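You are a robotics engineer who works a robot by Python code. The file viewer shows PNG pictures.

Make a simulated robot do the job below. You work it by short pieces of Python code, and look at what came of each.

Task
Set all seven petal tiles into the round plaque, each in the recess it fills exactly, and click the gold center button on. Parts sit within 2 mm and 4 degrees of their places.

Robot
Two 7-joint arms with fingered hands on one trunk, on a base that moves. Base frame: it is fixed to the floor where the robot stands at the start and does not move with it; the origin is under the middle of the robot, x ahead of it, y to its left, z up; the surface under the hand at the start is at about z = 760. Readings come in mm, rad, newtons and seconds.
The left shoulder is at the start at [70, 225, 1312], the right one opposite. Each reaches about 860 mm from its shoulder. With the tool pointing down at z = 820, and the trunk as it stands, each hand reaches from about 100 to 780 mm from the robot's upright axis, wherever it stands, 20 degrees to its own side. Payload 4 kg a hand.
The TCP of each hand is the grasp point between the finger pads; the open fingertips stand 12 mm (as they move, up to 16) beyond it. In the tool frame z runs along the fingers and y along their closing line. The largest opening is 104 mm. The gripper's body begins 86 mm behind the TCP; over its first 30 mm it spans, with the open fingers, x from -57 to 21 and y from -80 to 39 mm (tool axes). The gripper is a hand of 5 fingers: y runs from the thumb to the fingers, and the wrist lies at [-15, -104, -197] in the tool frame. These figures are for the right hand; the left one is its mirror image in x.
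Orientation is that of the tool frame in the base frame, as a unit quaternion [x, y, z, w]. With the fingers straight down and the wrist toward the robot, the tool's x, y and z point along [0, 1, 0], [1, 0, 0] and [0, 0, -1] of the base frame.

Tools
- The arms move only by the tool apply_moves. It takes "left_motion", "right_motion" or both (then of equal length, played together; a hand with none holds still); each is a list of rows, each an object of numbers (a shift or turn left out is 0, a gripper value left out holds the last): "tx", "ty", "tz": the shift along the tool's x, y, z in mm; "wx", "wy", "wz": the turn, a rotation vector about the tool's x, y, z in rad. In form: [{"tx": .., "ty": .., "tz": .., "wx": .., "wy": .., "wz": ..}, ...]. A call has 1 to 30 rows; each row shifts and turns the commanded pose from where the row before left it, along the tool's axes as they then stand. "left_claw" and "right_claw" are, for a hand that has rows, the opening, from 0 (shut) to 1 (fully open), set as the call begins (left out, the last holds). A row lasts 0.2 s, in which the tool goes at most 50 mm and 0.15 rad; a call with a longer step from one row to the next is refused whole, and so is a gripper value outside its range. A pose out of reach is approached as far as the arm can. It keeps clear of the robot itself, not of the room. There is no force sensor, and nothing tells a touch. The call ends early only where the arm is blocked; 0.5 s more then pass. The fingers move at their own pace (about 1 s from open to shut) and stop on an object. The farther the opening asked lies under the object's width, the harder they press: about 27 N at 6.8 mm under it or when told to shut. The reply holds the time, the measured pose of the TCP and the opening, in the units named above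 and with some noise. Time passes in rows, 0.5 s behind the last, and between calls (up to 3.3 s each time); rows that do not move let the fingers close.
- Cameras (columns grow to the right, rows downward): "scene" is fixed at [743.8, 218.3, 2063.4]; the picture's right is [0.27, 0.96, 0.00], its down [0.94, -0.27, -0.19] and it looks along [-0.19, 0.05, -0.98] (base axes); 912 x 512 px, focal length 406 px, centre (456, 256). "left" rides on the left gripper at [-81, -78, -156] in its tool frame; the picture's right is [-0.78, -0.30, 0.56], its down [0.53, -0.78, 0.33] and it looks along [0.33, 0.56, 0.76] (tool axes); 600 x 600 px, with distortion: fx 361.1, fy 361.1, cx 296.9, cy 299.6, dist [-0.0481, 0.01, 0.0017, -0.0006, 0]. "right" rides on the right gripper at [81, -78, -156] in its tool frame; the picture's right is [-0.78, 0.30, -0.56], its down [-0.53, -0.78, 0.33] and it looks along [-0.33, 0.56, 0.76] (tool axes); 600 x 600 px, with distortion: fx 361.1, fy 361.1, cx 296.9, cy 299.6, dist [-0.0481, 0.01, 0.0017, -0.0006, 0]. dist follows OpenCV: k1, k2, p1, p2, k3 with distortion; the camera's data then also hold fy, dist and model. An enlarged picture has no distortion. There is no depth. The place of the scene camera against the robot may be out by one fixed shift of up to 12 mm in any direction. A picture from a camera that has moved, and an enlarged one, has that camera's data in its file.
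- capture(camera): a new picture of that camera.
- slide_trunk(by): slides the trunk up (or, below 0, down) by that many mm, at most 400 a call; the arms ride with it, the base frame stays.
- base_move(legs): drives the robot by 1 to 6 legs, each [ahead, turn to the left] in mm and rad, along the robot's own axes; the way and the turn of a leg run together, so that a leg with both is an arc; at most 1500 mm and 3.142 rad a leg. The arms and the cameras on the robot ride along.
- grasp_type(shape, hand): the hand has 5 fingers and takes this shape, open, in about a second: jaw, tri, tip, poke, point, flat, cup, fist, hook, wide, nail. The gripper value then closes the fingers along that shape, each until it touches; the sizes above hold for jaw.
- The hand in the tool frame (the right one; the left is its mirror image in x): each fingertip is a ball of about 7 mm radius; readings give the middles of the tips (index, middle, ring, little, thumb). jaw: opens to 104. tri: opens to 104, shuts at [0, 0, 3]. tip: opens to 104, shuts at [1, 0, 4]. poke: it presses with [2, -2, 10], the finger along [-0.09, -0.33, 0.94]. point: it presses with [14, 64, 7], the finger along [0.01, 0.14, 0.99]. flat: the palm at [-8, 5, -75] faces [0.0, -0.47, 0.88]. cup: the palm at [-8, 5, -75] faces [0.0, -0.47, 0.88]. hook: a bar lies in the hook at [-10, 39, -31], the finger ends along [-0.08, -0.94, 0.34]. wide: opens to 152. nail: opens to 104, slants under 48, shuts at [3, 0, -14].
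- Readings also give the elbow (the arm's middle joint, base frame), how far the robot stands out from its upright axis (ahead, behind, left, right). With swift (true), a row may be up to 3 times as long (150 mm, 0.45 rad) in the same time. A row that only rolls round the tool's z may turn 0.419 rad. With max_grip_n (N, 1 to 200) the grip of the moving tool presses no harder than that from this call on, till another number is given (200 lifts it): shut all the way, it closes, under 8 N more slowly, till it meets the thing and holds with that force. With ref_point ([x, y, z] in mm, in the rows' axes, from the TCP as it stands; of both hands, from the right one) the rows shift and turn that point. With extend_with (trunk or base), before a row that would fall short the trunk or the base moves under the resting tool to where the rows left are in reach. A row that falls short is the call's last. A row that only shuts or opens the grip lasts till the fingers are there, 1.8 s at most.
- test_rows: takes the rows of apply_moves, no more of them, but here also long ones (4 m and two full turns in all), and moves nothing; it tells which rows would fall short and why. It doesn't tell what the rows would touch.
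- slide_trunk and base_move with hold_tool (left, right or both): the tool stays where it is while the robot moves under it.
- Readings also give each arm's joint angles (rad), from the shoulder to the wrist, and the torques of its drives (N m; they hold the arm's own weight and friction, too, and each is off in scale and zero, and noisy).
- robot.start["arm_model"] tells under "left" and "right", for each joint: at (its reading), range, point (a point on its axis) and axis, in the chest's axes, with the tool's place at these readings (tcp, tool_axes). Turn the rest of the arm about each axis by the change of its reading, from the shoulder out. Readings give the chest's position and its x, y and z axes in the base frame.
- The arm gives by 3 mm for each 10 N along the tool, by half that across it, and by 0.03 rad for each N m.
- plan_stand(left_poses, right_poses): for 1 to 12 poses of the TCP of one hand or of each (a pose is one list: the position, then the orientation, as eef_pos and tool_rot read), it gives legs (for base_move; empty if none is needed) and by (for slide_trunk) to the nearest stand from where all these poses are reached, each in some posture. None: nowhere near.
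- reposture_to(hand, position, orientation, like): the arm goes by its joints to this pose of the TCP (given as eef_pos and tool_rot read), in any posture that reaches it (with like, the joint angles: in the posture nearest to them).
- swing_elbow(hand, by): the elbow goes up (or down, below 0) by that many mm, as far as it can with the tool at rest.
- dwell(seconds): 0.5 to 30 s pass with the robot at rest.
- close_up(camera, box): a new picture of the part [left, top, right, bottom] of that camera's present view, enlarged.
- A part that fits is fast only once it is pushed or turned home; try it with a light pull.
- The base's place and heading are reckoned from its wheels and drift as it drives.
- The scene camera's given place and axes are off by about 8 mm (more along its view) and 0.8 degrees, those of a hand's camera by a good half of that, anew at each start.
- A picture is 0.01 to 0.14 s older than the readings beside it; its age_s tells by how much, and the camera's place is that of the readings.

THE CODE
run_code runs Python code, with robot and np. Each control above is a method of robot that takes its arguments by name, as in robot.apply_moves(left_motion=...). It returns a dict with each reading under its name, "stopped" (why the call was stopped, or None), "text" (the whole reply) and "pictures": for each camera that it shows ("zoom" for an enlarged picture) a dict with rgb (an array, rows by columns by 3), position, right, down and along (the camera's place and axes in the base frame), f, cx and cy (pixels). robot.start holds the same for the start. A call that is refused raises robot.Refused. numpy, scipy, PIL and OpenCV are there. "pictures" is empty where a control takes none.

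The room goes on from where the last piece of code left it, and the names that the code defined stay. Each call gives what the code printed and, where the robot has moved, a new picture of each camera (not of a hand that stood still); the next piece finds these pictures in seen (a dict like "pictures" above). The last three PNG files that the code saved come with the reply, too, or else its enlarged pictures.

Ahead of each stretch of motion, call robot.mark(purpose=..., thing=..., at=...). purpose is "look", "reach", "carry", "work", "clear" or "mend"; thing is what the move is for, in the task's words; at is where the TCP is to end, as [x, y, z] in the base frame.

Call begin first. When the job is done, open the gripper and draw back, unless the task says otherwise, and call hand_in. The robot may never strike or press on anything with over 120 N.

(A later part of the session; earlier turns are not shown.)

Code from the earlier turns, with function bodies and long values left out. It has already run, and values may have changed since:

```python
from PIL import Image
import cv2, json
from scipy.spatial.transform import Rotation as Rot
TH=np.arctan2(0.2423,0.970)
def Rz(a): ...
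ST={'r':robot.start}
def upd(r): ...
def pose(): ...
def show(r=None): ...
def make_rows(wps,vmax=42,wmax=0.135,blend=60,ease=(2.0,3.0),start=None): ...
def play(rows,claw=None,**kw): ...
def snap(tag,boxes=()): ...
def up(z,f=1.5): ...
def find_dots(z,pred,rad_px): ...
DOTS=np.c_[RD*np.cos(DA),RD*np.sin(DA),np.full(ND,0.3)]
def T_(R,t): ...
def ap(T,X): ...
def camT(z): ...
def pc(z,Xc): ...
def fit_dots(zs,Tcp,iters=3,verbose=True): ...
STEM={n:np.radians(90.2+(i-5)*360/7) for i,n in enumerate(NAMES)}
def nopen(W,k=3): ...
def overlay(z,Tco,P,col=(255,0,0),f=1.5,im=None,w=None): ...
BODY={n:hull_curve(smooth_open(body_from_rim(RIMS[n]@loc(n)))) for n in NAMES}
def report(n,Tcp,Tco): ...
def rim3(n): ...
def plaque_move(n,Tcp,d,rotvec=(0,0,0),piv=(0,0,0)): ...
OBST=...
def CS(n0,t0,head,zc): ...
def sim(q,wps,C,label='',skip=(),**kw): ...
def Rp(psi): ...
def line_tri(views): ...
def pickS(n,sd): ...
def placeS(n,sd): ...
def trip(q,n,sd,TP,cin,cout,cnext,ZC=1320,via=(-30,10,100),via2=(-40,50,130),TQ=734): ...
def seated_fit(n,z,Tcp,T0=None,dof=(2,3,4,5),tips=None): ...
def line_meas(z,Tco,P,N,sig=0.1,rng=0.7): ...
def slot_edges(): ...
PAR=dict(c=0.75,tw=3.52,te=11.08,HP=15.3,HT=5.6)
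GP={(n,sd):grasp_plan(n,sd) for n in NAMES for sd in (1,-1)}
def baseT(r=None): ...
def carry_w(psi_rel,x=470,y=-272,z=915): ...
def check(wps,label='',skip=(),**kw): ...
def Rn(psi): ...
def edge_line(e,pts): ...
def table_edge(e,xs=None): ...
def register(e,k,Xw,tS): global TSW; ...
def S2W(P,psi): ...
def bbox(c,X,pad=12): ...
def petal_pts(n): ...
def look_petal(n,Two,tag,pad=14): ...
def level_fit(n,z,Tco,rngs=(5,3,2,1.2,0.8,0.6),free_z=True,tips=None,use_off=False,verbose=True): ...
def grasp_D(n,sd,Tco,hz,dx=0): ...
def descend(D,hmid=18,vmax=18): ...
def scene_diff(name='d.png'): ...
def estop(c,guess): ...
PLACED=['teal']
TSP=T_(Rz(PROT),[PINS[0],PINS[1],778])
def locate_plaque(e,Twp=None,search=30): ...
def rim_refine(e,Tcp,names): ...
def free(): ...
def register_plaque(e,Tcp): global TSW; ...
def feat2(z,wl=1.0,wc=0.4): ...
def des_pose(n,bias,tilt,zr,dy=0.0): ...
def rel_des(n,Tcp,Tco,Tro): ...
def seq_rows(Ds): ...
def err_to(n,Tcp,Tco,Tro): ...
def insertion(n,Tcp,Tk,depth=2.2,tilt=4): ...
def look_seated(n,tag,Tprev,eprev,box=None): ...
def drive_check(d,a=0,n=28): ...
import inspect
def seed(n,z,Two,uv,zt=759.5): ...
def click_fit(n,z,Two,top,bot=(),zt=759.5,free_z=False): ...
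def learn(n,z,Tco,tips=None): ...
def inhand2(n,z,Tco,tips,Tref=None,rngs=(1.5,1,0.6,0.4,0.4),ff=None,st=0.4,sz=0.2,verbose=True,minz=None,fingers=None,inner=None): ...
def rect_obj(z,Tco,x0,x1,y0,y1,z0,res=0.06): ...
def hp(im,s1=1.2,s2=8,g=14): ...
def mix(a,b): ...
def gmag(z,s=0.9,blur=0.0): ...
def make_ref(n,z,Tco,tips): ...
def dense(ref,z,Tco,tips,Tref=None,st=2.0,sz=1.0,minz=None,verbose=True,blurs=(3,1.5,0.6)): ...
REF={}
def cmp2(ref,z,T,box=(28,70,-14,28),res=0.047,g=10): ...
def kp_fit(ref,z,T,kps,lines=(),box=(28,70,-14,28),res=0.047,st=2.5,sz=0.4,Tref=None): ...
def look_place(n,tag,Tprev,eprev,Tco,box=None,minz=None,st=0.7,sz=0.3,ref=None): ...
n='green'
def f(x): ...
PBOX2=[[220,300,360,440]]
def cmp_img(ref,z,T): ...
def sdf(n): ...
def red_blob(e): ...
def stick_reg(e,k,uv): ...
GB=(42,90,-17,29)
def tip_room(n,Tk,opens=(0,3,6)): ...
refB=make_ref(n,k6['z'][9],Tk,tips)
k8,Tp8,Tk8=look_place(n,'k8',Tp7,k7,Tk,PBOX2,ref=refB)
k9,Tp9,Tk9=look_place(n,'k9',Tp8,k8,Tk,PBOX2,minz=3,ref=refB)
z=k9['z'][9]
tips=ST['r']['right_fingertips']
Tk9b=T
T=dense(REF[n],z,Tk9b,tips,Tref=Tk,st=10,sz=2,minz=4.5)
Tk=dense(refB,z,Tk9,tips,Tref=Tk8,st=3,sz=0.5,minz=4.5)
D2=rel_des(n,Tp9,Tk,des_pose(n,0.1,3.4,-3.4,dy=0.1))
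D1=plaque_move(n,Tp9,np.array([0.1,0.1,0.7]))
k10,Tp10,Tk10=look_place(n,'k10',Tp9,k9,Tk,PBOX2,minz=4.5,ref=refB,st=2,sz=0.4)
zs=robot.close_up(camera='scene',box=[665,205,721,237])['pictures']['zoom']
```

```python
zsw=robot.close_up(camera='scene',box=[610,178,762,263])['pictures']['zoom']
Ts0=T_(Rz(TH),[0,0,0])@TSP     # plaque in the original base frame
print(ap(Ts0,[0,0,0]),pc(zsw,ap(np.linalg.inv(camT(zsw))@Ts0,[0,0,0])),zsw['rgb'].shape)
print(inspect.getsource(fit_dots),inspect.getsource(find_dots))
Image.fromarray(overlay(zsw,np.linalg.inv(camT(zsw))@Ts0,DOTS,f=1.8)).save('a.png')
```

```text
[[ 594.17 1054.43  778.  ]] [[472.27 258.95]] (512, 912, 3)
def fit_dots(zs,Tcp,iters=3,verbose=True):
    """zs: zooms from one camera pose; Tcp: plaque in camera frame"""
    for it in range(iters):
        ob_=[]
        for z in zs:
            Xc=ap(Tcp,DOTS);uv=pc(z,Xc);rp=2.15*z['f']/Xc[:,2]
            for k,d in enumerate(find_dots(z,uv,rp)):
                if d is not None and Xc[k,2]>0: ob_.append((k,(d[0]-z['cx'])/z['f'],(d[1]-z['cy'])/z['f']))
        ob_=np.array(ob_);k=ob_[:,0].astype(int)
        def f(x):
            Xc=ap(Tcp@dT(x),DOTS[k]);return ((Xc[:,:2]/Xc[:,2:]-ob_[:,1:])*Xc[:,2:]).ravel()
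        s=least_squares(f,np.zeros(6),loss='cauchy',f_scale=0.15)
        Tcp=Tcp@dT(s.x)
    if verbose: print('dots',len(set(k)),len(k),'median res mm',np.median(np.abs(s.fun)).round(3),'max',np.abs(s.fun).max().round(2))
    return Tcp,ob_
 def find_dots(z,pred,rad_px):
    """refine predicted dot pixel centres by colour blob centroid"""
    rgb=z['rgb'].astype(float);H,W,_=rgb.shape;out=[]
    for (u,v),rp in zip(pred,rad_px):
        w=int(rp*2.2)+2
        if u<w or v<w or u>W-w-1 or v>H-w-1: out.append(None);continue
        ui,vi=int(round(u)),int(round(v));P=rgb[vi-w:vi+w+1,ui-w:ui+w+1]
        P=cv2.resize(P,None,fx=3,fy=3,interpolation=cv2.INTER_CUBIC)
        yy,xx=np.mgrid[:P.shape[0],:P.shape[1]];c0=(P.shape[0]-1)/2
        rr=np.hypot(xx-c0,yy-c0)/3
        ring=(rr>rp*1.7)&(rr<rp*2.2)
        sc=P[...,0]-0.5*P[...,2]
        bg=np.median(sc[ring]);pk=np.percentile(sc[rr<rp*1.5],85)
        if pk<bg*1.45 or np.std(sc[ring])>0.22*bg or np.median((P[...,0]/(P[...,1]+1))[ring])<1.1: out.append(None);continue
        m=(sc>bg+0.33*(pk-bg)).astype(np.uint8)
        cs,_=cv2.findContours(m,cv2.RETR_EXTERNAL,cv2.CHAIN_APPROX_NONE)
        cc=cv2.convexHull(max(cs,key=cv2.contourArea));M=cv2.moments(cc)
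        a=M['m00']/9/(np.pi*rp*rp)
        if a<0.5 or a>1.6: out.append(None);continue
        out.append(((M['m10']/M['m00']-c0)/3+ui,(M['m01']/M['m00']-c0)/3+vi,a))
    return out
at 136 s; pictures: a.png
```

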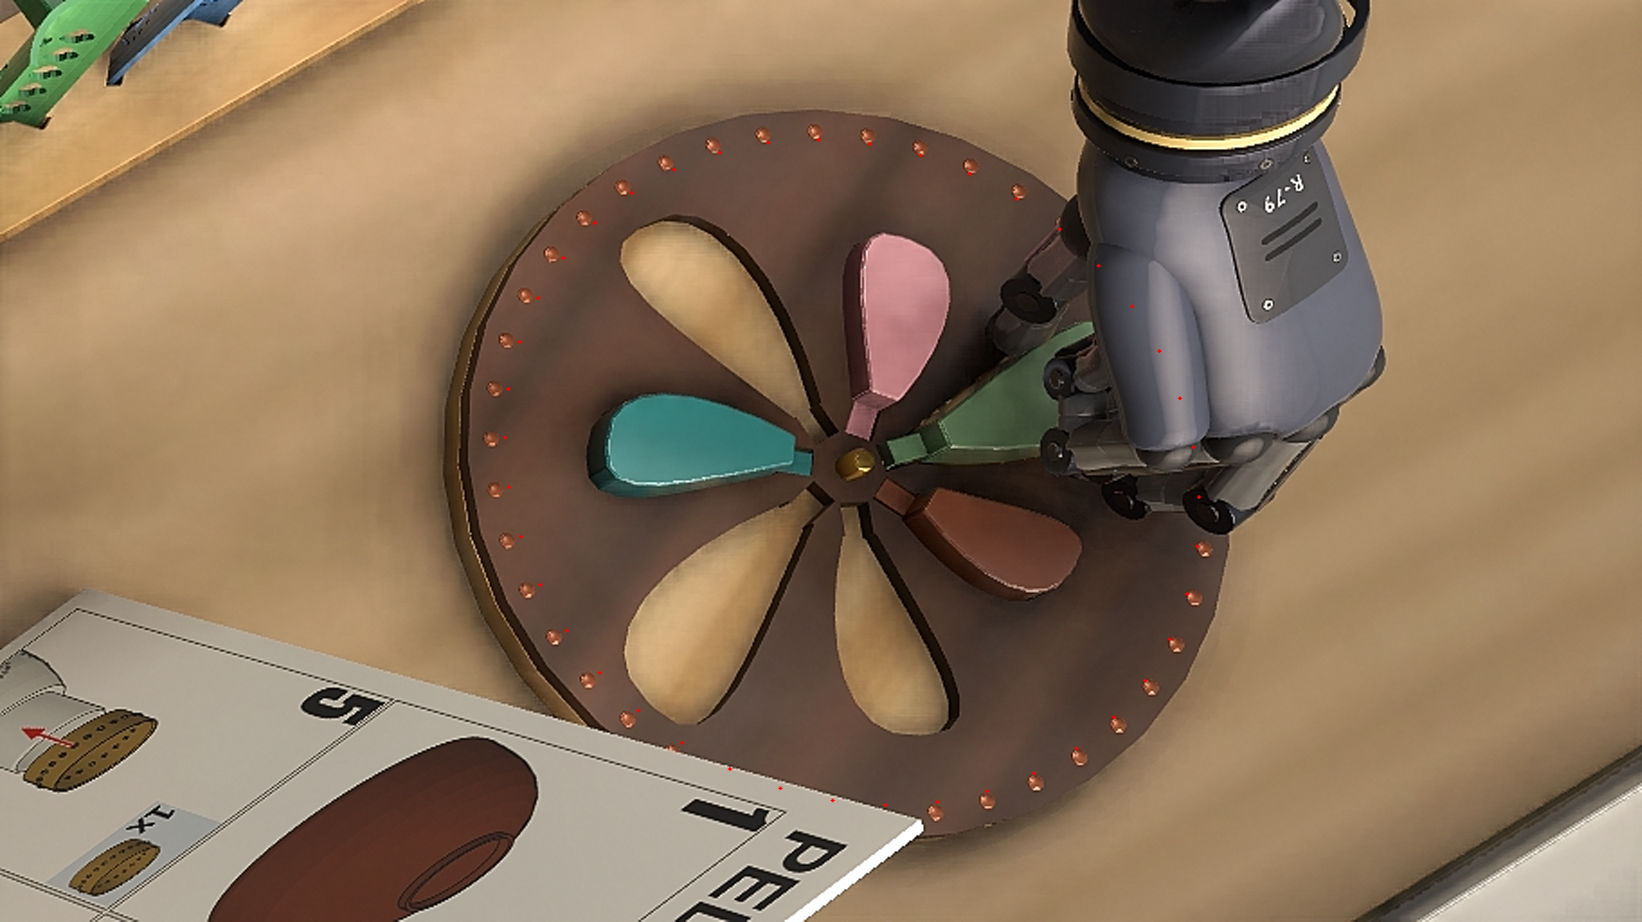

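```python
SBOX=[610,178,762,263]
def scene_zoom(N=3,box=SBOX):
    zs=[robot.close_up(camera='scene',box=box)['pictures']['zoom'] for _ in range(N)];z=dict(zs[0]);z['rgb']=np.uint8(np.mean([a['rgb'] for a in zs],0)+.5);return z
zsw=scene_zoom()
T=np.linalg.inv(camT(zsw))@Ts0;T[:3,3]*=0.975
TSC,ob_=fit_dots([zsw],T,iters=5);print(camT(zsw)@TSC)
def tab_edges():
    w=PAR['tw'];x0=PAR['te'];H=PAR['HT'];L=[((x0,-w,0),(x0,w,0)),((x0,-w,H),(x0,w,H)),((x0,-w,H),(21,-w,H)),((x0,w,H),(21,w,H)),((x0,-w,0),(x0,-w,H)),((x0,w,0),(x0,w,H))]
    return np.vstack([np.linspace(a,b,12) for a,b in L])
def scene_view(n,Tpo=None,half=34,z=None,name='c.png',c=None):
    z=z or scene_zoom();ctr=pc(z,ap(TSC@T_(Rz(STEM[n]),[0,0,0]),[24,0,3] if c is None else c))[0];f=900/(2*half*1.85)
    M=np.array([[f,0,450-f*ctr[0]],[0,f,450-f*ctr[1]]]);raw=cv2.warpAffine(z['rgb'],M,(900,900),flags=cv2.INTER_LANCZOS4);raw=np.uint8(np.clip((raw/255.)**0.75*290,0,255));im=raw.copy()
    def dr(P,col):
        for a in pc(z,ap(TSC,P))@M[:,:2].T+M[:,2]: cv2.circle(im,(int(a[0]*16),int(a[1]*16)),20,col,-1,cv2.LINE_AA,4)
    for m in BODY: dr(rim3(m),(0,255,255))
    if Tpo is not None:
        B=BODY[n];Bp=B-0.75*nopen(B);dr(ap(Tpo,np.vstack([tab_edges(),np.c_[Bp,0*Bp[:,0]+15.1]])),(255,0,0))
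    Image.fromarray(np.hstack([im,raw])).save(name);return z
scene_view(n,np.linalg.inv(Tp10)@Tk10,z=zsw);
```

```text
dots 30 30 median res mm 0.031 max 0.13
[[   1.     -0.01    0.    598.24]
 [   0.01    1.     -0.01 1031.88]
 [  -0.      0.01    1.    810.97]
 [   0.      0.      0.      1.  ]]
at 136 s; pictures: c.png
```

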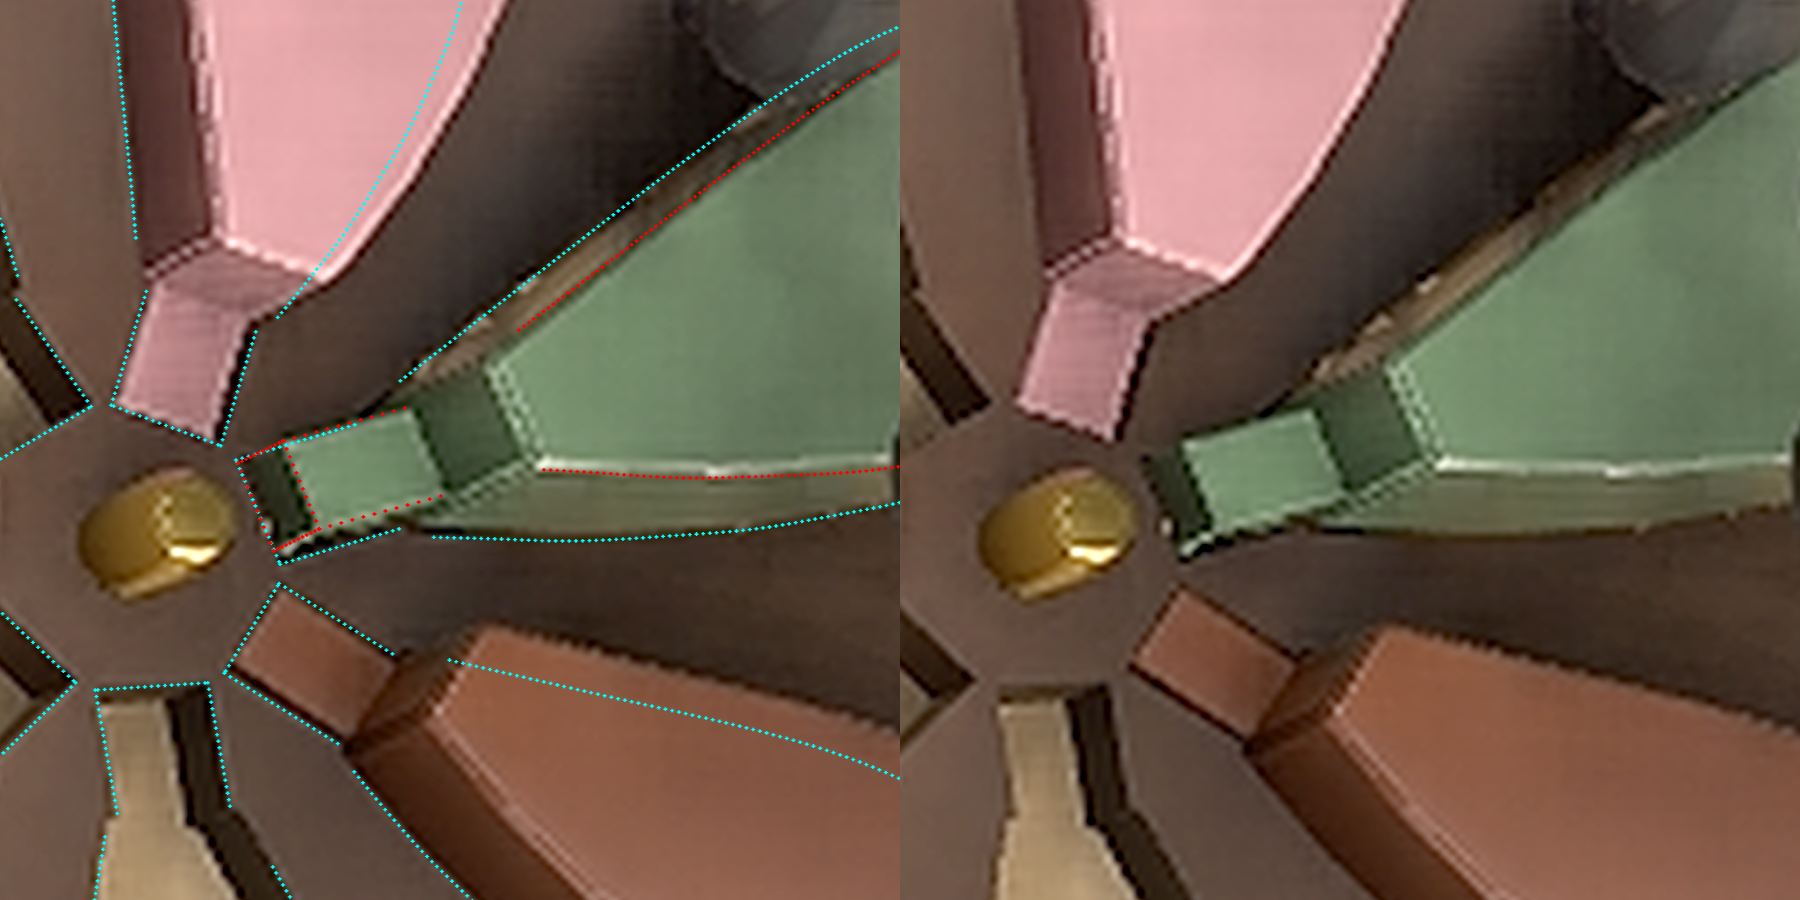

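```python
robot.mark(purpose='carry',thing='green petal tile',at=[float(x) for x in pose()[0]])
ax=np.array([-0.07,1,0]);piv=(70,5,0)
Ds=[plaque_move(n,Tp10,np.array([dx,0.1,0.0]),rotvec=-np.radians(a)*ax,piv=piv) for dx,a in ((0.5,0.7),(0.7,1.8),(0.7,2.9))]
play(seq_rows(Ds))
k11,Tp11,Tk11=look_place(n,'k11',Tp10,k10,Tk10,PBOX2,minz=4.5,ref=refB,st=2,sz=0.4);report(n,Tp11,Tk10)
scene_view(n,np.linalg.inv(Tp11)@Tk11);
```

```text
t 136.6 stopped None | pos [ 577.9 1093.4  791.5] nt [825.66 920.75 791.5 ] psi_nt 4.9 zaxis [ -0.16   3.56 -99.94]
  grip 24.4 tips [[9.4, 20.5, 4.3], [-7.6, 19.9, 3.2], [-25.4, -5.0, -64.0], [-35.9, -6.1, -68.6], [-0.6, -20.8, 2.6]]
  q [-0.372, 0.496, 0.543, 1.506, 0.021, -1.086, 1.18] tq [1.98, 10.68, 3.75, 5.98, -0.63, 0.54, 0.16] elbow nt [ 563.24  626.99 1043.6 ] base [13.9, 666.0, 1.82] chest z 1316.8
coarse 3.63 0.0 [ 1. -2.  0.]
dots 15 15 median res mm 0.009 max 0.08
plaque [ 586.08 1028.09  777.92] [ -0.09  -0.25 100.  ] 2.17
rim shift 0.037 [-0.03  0.06] 145 med 0.021
dense: in tool [-16.89  -0.03  15.03] tab [-54.16 -11.3   12.83] up [  5.77   0.43 -99.83] yaw 16.83 ncc 0.89 7710
green tab end d [ 0.19 -0.18 -1.77] round end d [ 0.2  -0.51 -3.52] rot deg [-0.63  1.27 -0.25]
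green tab end d [ 0.71  0.79 -3.07] round end d [ 0.85 -0.62 -2.8 ] rot deg [-0.21 -0.23 -1.08]
at 137 s; pictures: scene, a.png, c.png
```

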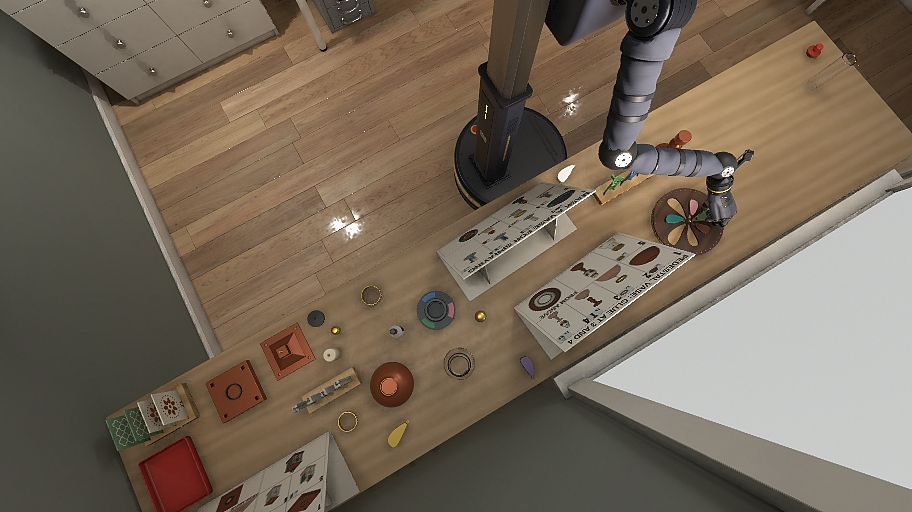

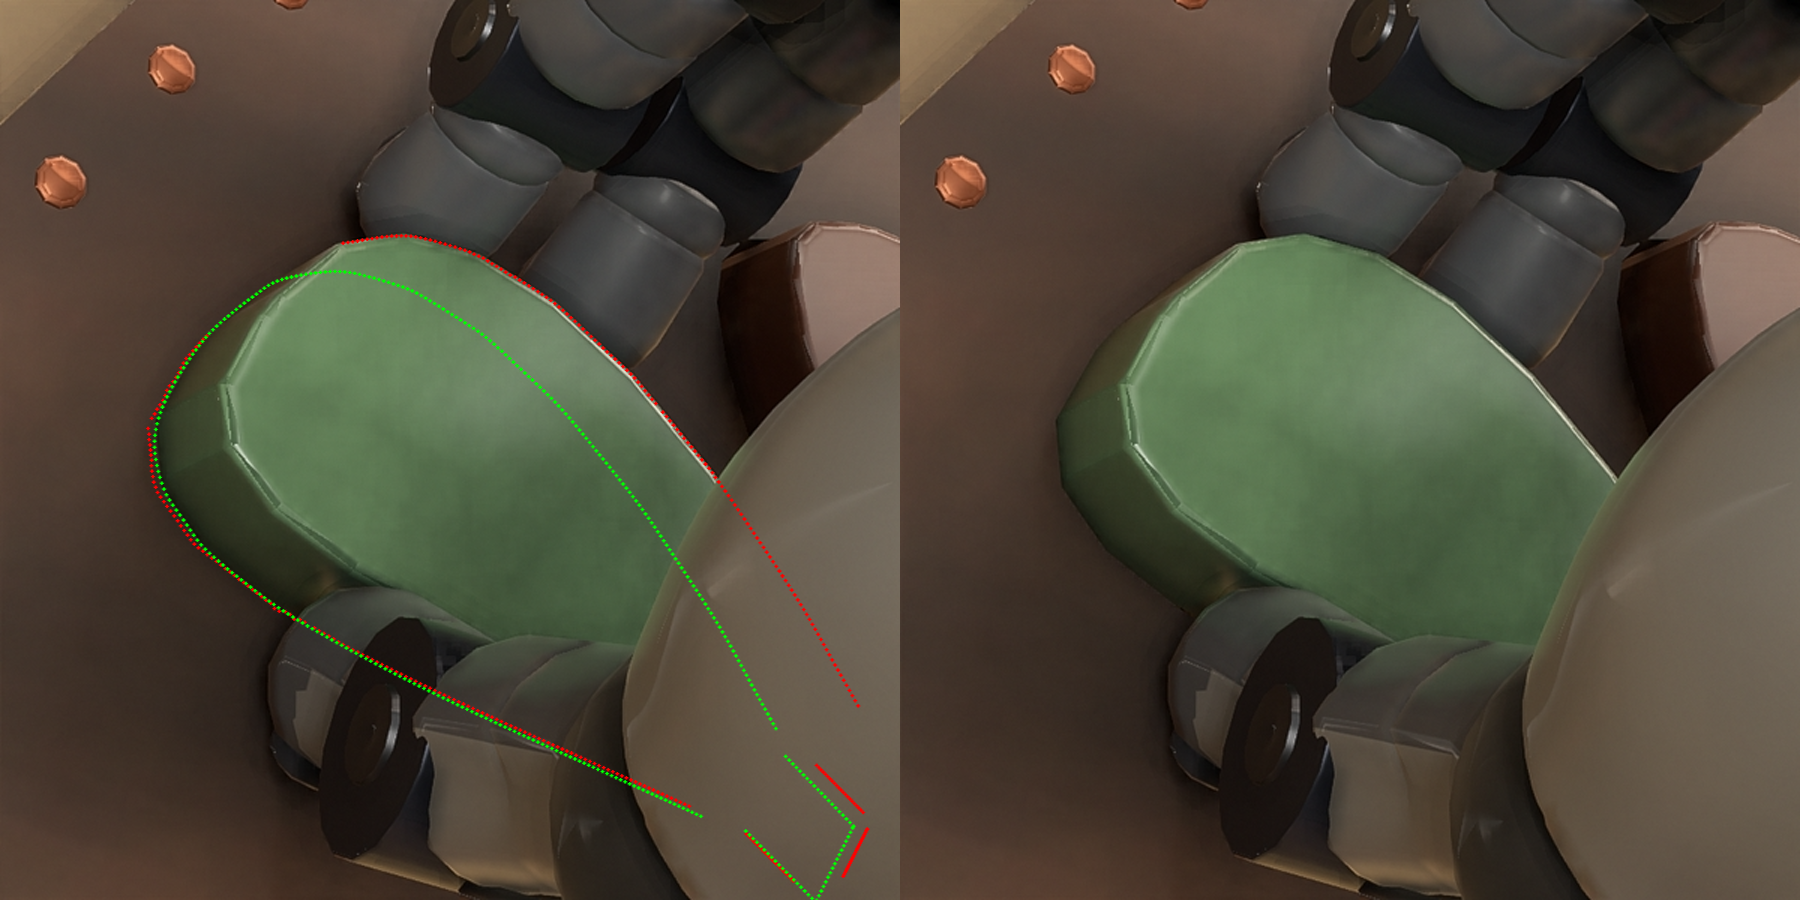

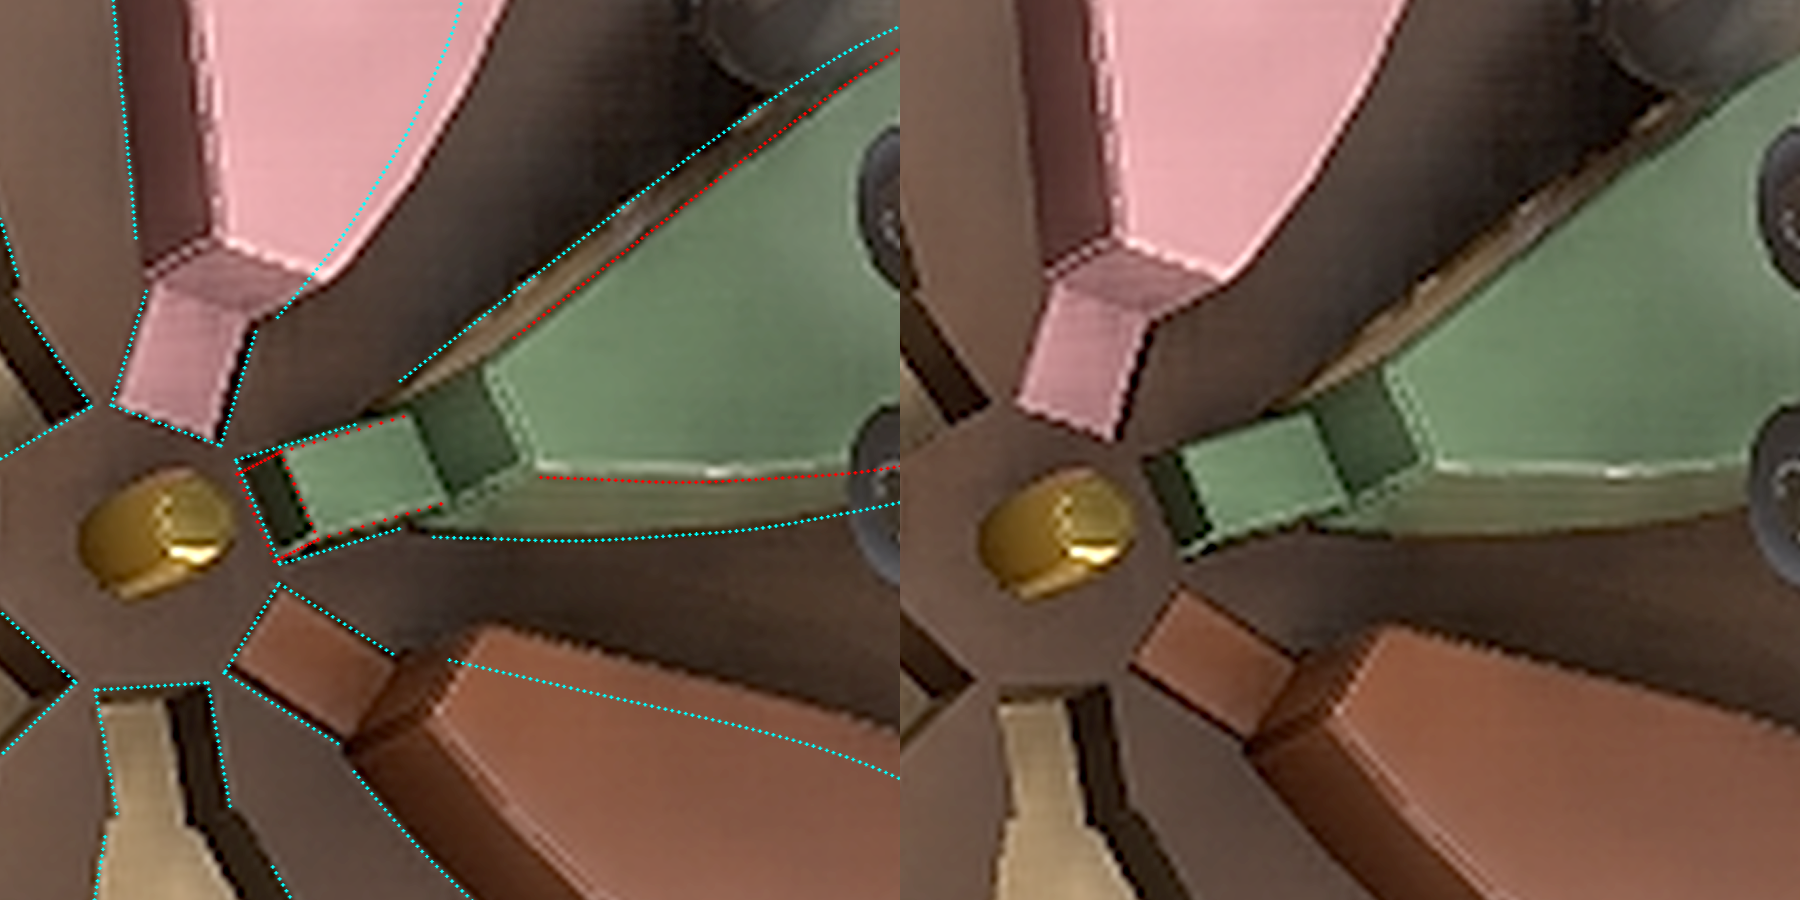

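```python
robot.mark(purpose='clear',thing='green petal tile',at=[float(x) for x in carry_w(-55,490,-255,900)[0]])
play([dict()],claw=38/104)
k12,Tp12=look_seated(n,'k12',Tp11,k11,PBOX2)
scene_view(n,T_(Rz(STEM[n]),[0,0,-5.9]));
```

```text
t 138.1 stopped None | pos [ 578.  1093.9  791.6] nt [825.87 921.21 791.6 ] psi_nt 4.9 zaxis [ -0.16   3.56 -99.94]
  grip 36.3 tips [[9.4, 25.7, 4.8], [-8.0, 26.0, 3.6], [-24.8, -5.7, -58.2], [-36.6, -6.9, -64.2], [-0.8, -26.9, 3.2]]
  q [-0.372, 0.496, 0.541, 1.506, 0.019, -1.086, 1.18] tq [1.2, 10.72, 3.8, 5.32, -0.62, 0.17, 0.06] elbow nt [ 563.24  626.99 1043.6 ] base [13.9, 666.0, 1.82] chest z 1316.8
coarse 3.76 0.0 [0. 1. 0.]
dots 13 13 median res mm 0.009 max 0.09
plaque [ 586.12 1028.    777.85] [ -0.05  -0.23 100.  ] 2.17
green tab end d [ 0.32 -0.04 -6.  ] round end d [ 0.32 -0.07 -6.  ] rot deg [ 0.    0.   -0.02]
at 138 s; pictures: scene, right, a.png, c.png
```

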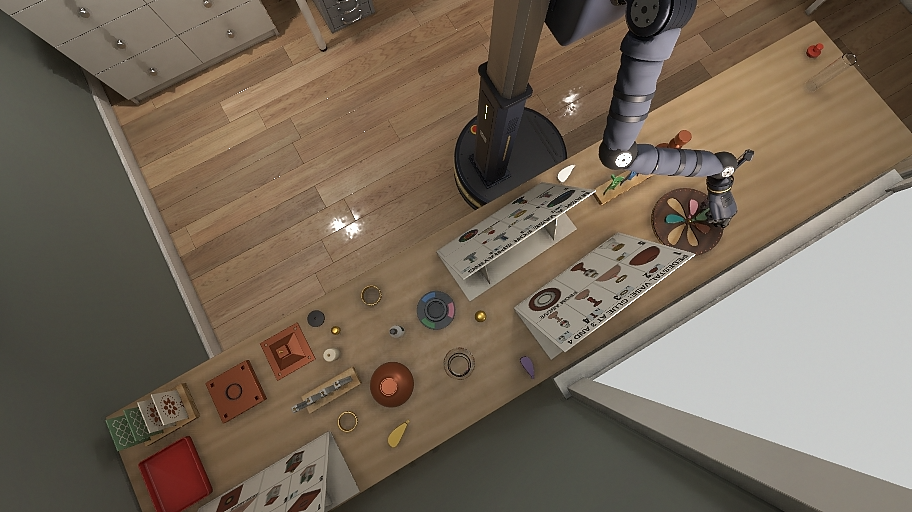

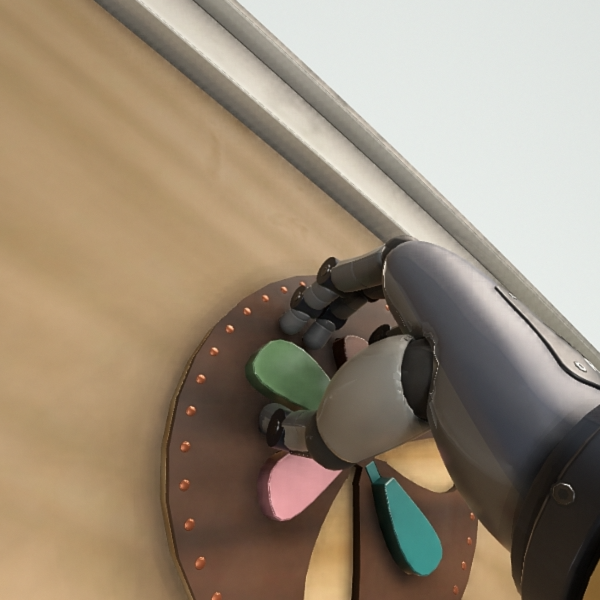

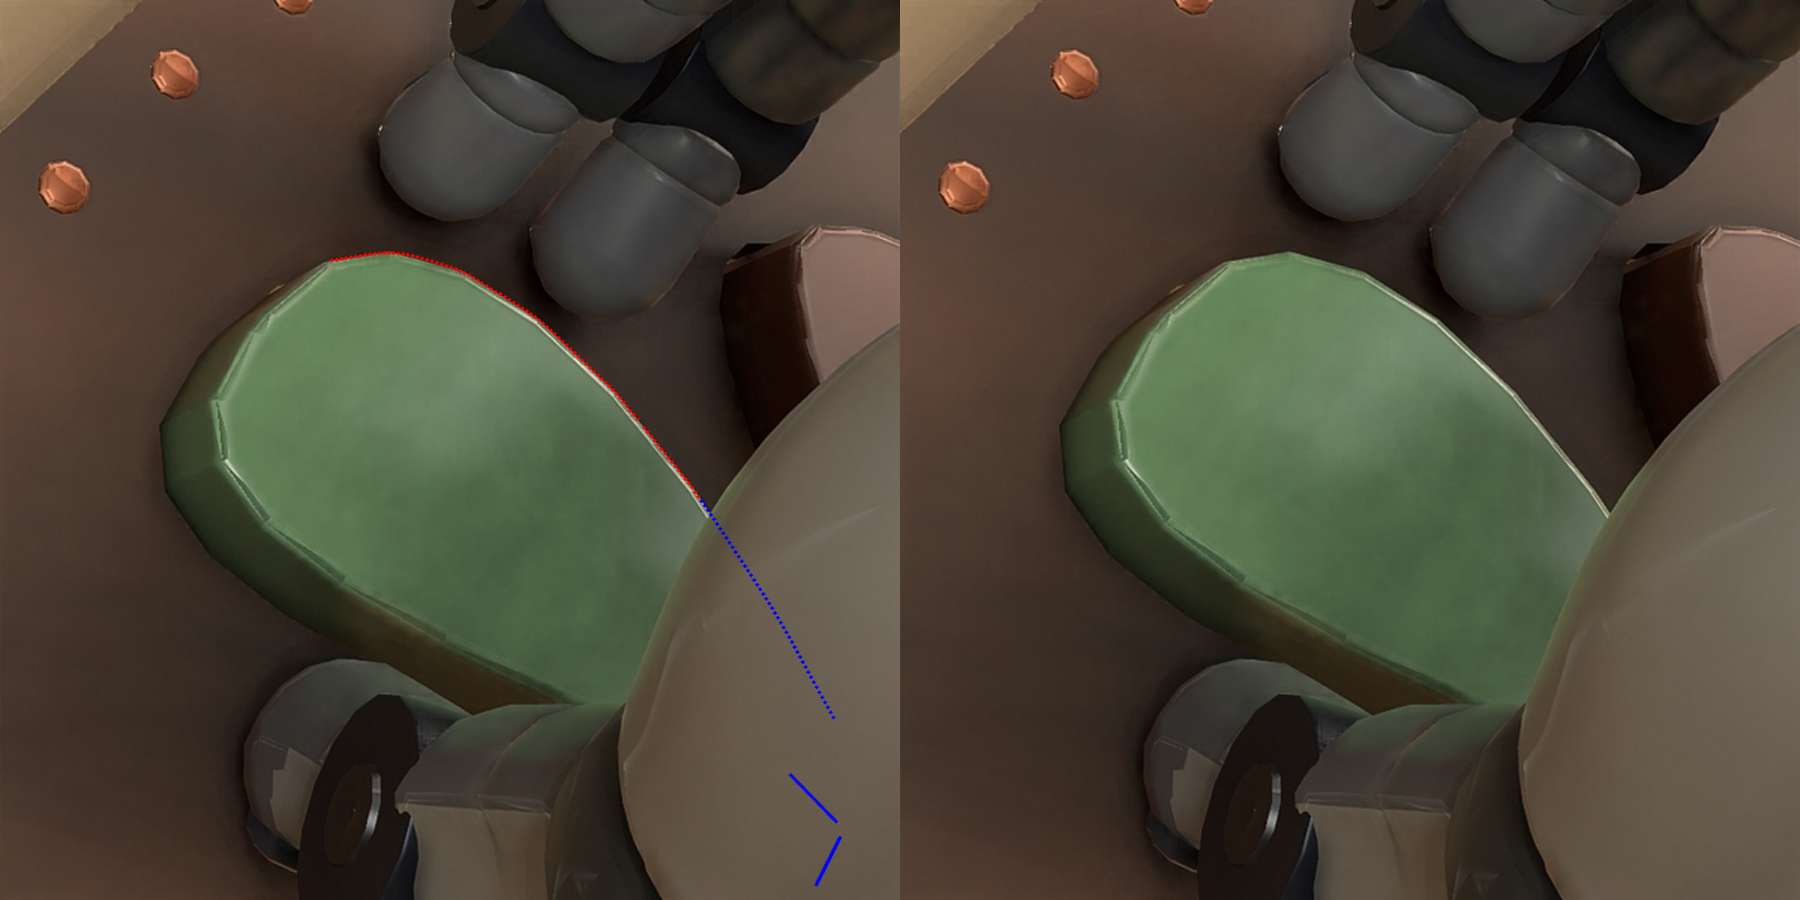

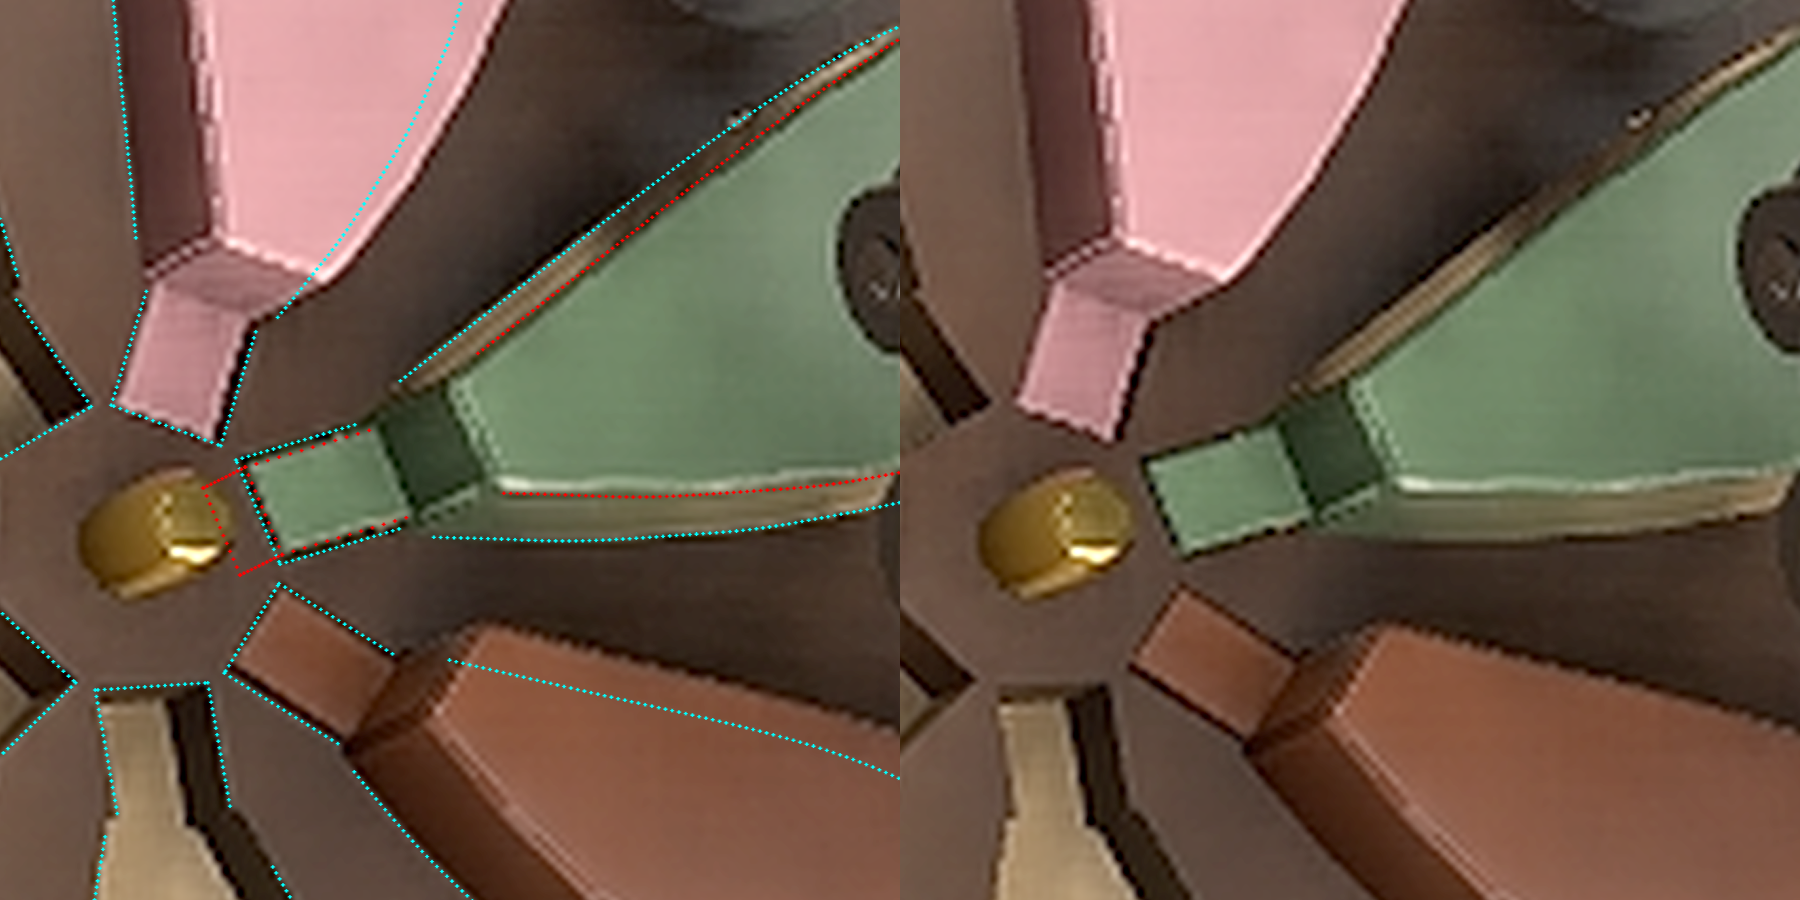

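```python
PLACED.append('green')
p,R=pose()
wps=[(p+[0,0,45],R),S2W([720,1085,865],15),carry_w(-55,490,-255,900)]
qc=check(wps,'retreat',blend=[25,80])
rows,ps=make_rows(wps,blend=[25,80]);play(rows,claw=46/104)
def scene_all(name='c.png'):
    z=scene_zoom(4);f=3.6;ctr=pc(z,ap(TSC,[0,0,5]))[0]
    M=np.array([[f,0,750-f*ctr[0]],[0,f,600-f*ctr[1]]]);im=cv2.warpAffine(z['rgb'],M,(1500,1200),flags=cv2.INTER_LANCZOS4);im=np.uint8(np.clip((im/255.)**0.75*280,0,255))
    for m in PLACED:
        B=BODY[m];Bp=(B-0.75*nopen(B))[::3];P=ap(T_(Rz(STEM[m]),[0,0,-5.9]),np.c_[Bp,0*Bp[:,0]+15.1])
        for a in pc(z,ap(TSC,P))@M[:,:2].T+M[:,2]: cv2.circle(im,(int(a[0]*16),int(a[1]*16)),20,(255,255,0),-1,cv2.LINE_AA,4)
    Image.fromarray(im).save(name);return z
zsa=scene_all()
n='yellow';sd=1
Py,psy=pickS(n,sd);print(Py,psy,GP[n,sd],placeS(n,sd))
q=np.array(ST['r']['right_joint angles'])
for t0 in (-420,-470,-520,-570):
    sim(q,[(Py+[-60,30,170],Rp(psy)),(Py+[0,0,45],Rp(psy)),(Py,Rp(psy))],CS(165,t0,89.5,1317),str(t0),blend=[70,20])
drive_check(-1180,0.015)
```

```text
retreat        rows 15 q [ 0.16  0.21 -0.31  1.87 -0.37 -1.74  1.17] err 0.0 marg j6 0.26 elbow [ 472.  820. 1000.] [(65, 'board1', 'upper'), (87, 'stick', 'hand'), (94, 'stencils', 'fore')]
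t 141.5 stopped None | pos [ 138.2 1202.8  900.2] nt [ 425.58 1133.45  900.2 ] psi_nt 34.9 zaxis [   0.4     0.49 -100.  ]
  grip 45.1 tips [[8.3, 29.7, 3.3], [-7.4, 30.3, 4.0], [-25.5, -7.7, -56.4], [-36.2, -8.5, -62.1], [-0.8, -31.4, 3.0]]
  q [0.166, 0.202, -0.321, 1.868, -0.386, -1.751, 1.175] tq [10.14, 0.56, 1.07, 5.7, -0.7, 0.17, 0.1] elbow nt [454.6  788.74 999.1 ] base [13.9, 666.0, 1.82] chest z 1316.8
[ 940.03 -273.8   773.  ] 31.42796832338695 (array([71.51,  3.72]), np.float64(1.8325957145940461), np.float64(33.34813293187673), (np.float64(-0.1), np.float64(0.03), np.float64(-0.06), np.float64(0.04))) (array([850.93, 809.94, 786.  ]), np.float64(27.349161432986875))
-420           rows 20 q [-0.59  0.71  0.7   0.99  0.99 -0.5   0.03] err 0.0 marg j6 0.26 elbow [ 615. -476. 1107.] [(29, 'glue', 'tips'), (47, 'bowl', 'hand'), (49, 'posts', 'fore')]
-470           rows 20 q [-0.45  0.73  0.66  0.97  0.83 -0.55  0.13] err 0.0 marg j6 0.26 elbow [ 618. -493. 1095.] [(24, 'glue', 'tips'), (46, 'posts', 'fore'), (47, 'bowl', 'hand')]
-520           rows 19 q [-0.29  0.75  0.59  0.91  0.72 -0.59  0.19] err 0.0 marg j6 0.26 elbow [ 623. -505. 1088.] [(20, 'glue', 'tips'), (45, 'posts', 'fore'), (47, 'bowl', 'hand')]
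-570           rows 19 q [-0.11  0.77  0.49  0.81  0.63 -0.6   0.23] err 0.0 marg j6 0.26 elbow [ 627. -512. 1086.] [(23, 'glue', 'tips'), (45, 'posts', 'fore'), (47, 'bowl', 'hand')]
[(71, 'board1', 'upper'), (99, 'stick', 'hand'), (108, 'yring', 'tips')] leg 48 end [ 163. -495.] 89.4
at 141 s; pictures: scene, right, c.png
```

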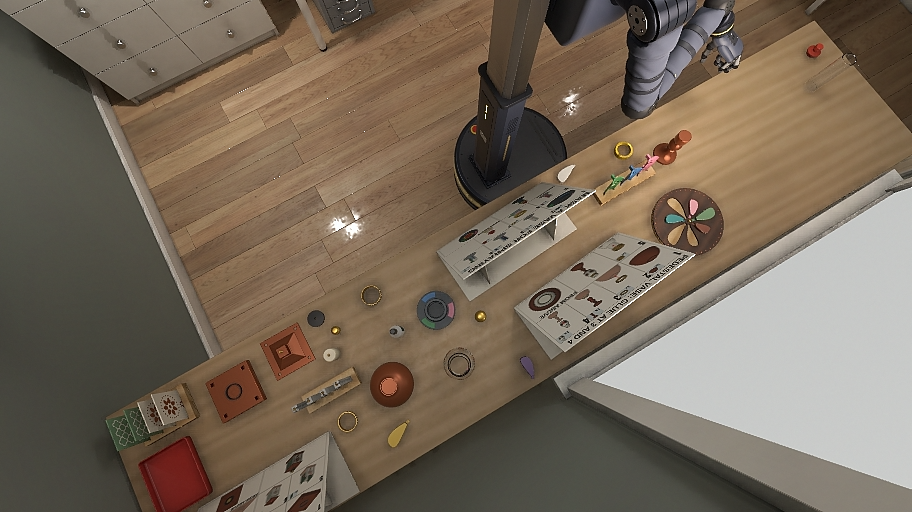

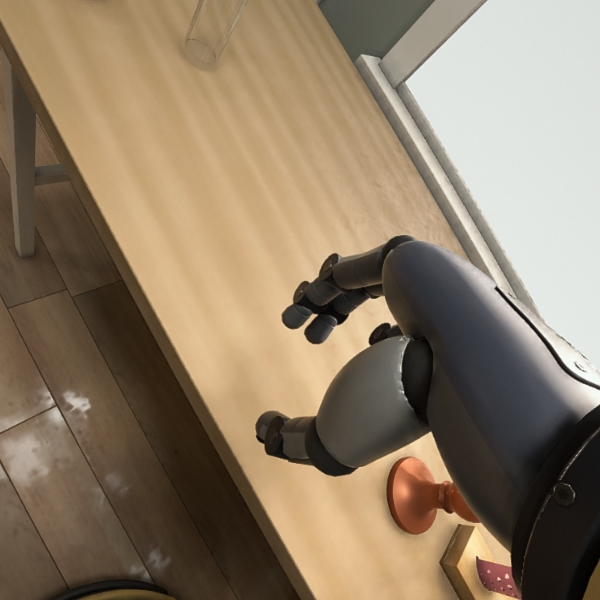

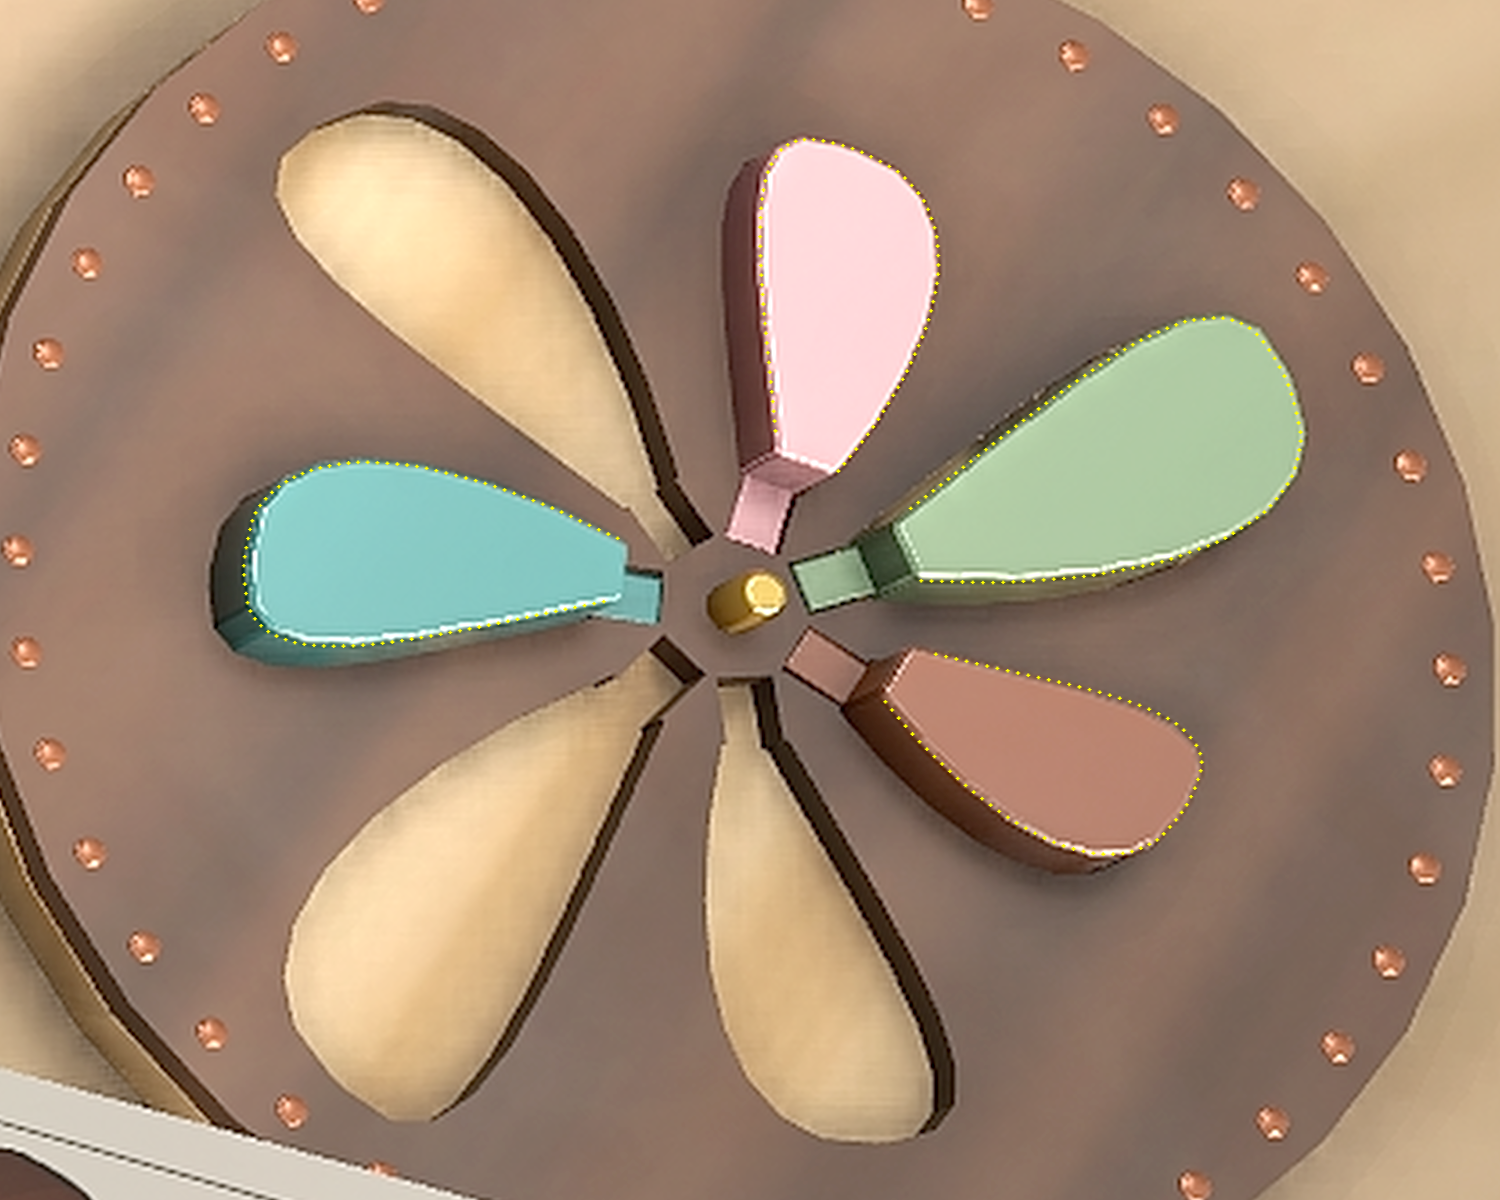

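```python
print({k_:(np.array(v).min(0).round(),np.array(v).max(0).round()) for k_,v in OBST.items()})
robot.mark(purpose='reach',thing='yellow petal tile',at=[float(x) for x in S2W(Py,psy)[0]])
r=upd(robot.base_move(legs=[[-1160,0.018]]));show(r)
l0=snap('l0');k=table_edge(l0)
Image.fromarray(up(l0['full'],1.6)).save('a.png')
```

```text
{'board1': (array([475., 111., 762.]), array([ 660.,  542., 1042.])), 'board2': (array([748., 236., 762.]), array([ 939.,  669., 1042.])), 'board3': (array([ 860., -880.,  762.]), array([1010., -455., 1042.])), 'wall': (array([1050., -600.,  760.]), array([1050., 1400., 1500.])), 'sill': (array([1005.,  230.,  780.]), array([1090., 1400.,  860.])), 'vase': (array([800., -51., 767.]), array([892.,  41., 895.])), 'glue': (array([ 647., -143.,  762.]), array([ 683., -107.,  885.])), 'bowl': (array([ 735., -278.,  763.]), array([ 871., -142.,  830.])), 'posts': (array([ 708., -465.,  760.]), array([ 742., -308.,  925.])), 'candle': (array([ 613., -348.,  763.]), array([ 655., -306.,  835.])), 'roof': (array([ 529., -461.,  766.]), array([ 579., -411.,  830.])), 'stencils': (array([600., 680., 760.]), array([650., 880., 875.])), 'stick': (array([562., 926., 762.]), array([634., 998., 890.])), 'ring': (array([ 494., -173.,  766.]), array([ 558., -109.,  782.])), 'disc': (array([610., -45., 763.]), array([730.,  75., 795.])), 'finial': (array([ 554., -301.,  761.]), array([ 584., -271.,  785.])), 'yring': (array([491., 815., 764.]), array([547., 871., 780.]))}
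t 147.3 stopped None | pos [422.9  65.3 900.7] nt [426.12 -39.14 900.7 ] psi_nt 35.6 zaxis [   0.65    0.61 -100.  ]
  grip 45.1 tips [[8.3, 29.7, 3.3], [-7.4, 30.3, 4.0], [-25.5, -7.7, -56.4], [-36.2, -8.5, -62.1], [-0.8, -31.4, 3.0]]
  q [0.164, 0.206, -0.321, 1.871, -0.38, -1.747, 1.169] tq [10.03, 0.91, 1.21, 5.61, -0.71, 0.2, 0.11] elbow nt [ 461.04 -385.83  999.9 ] base [296.3, -467.4, 1.826] chest z 1316.0
edge slope deg 1.63 dist -304.1 inliers 33 / 36
at 147 s; pictures: scene, right, left, a.png
```

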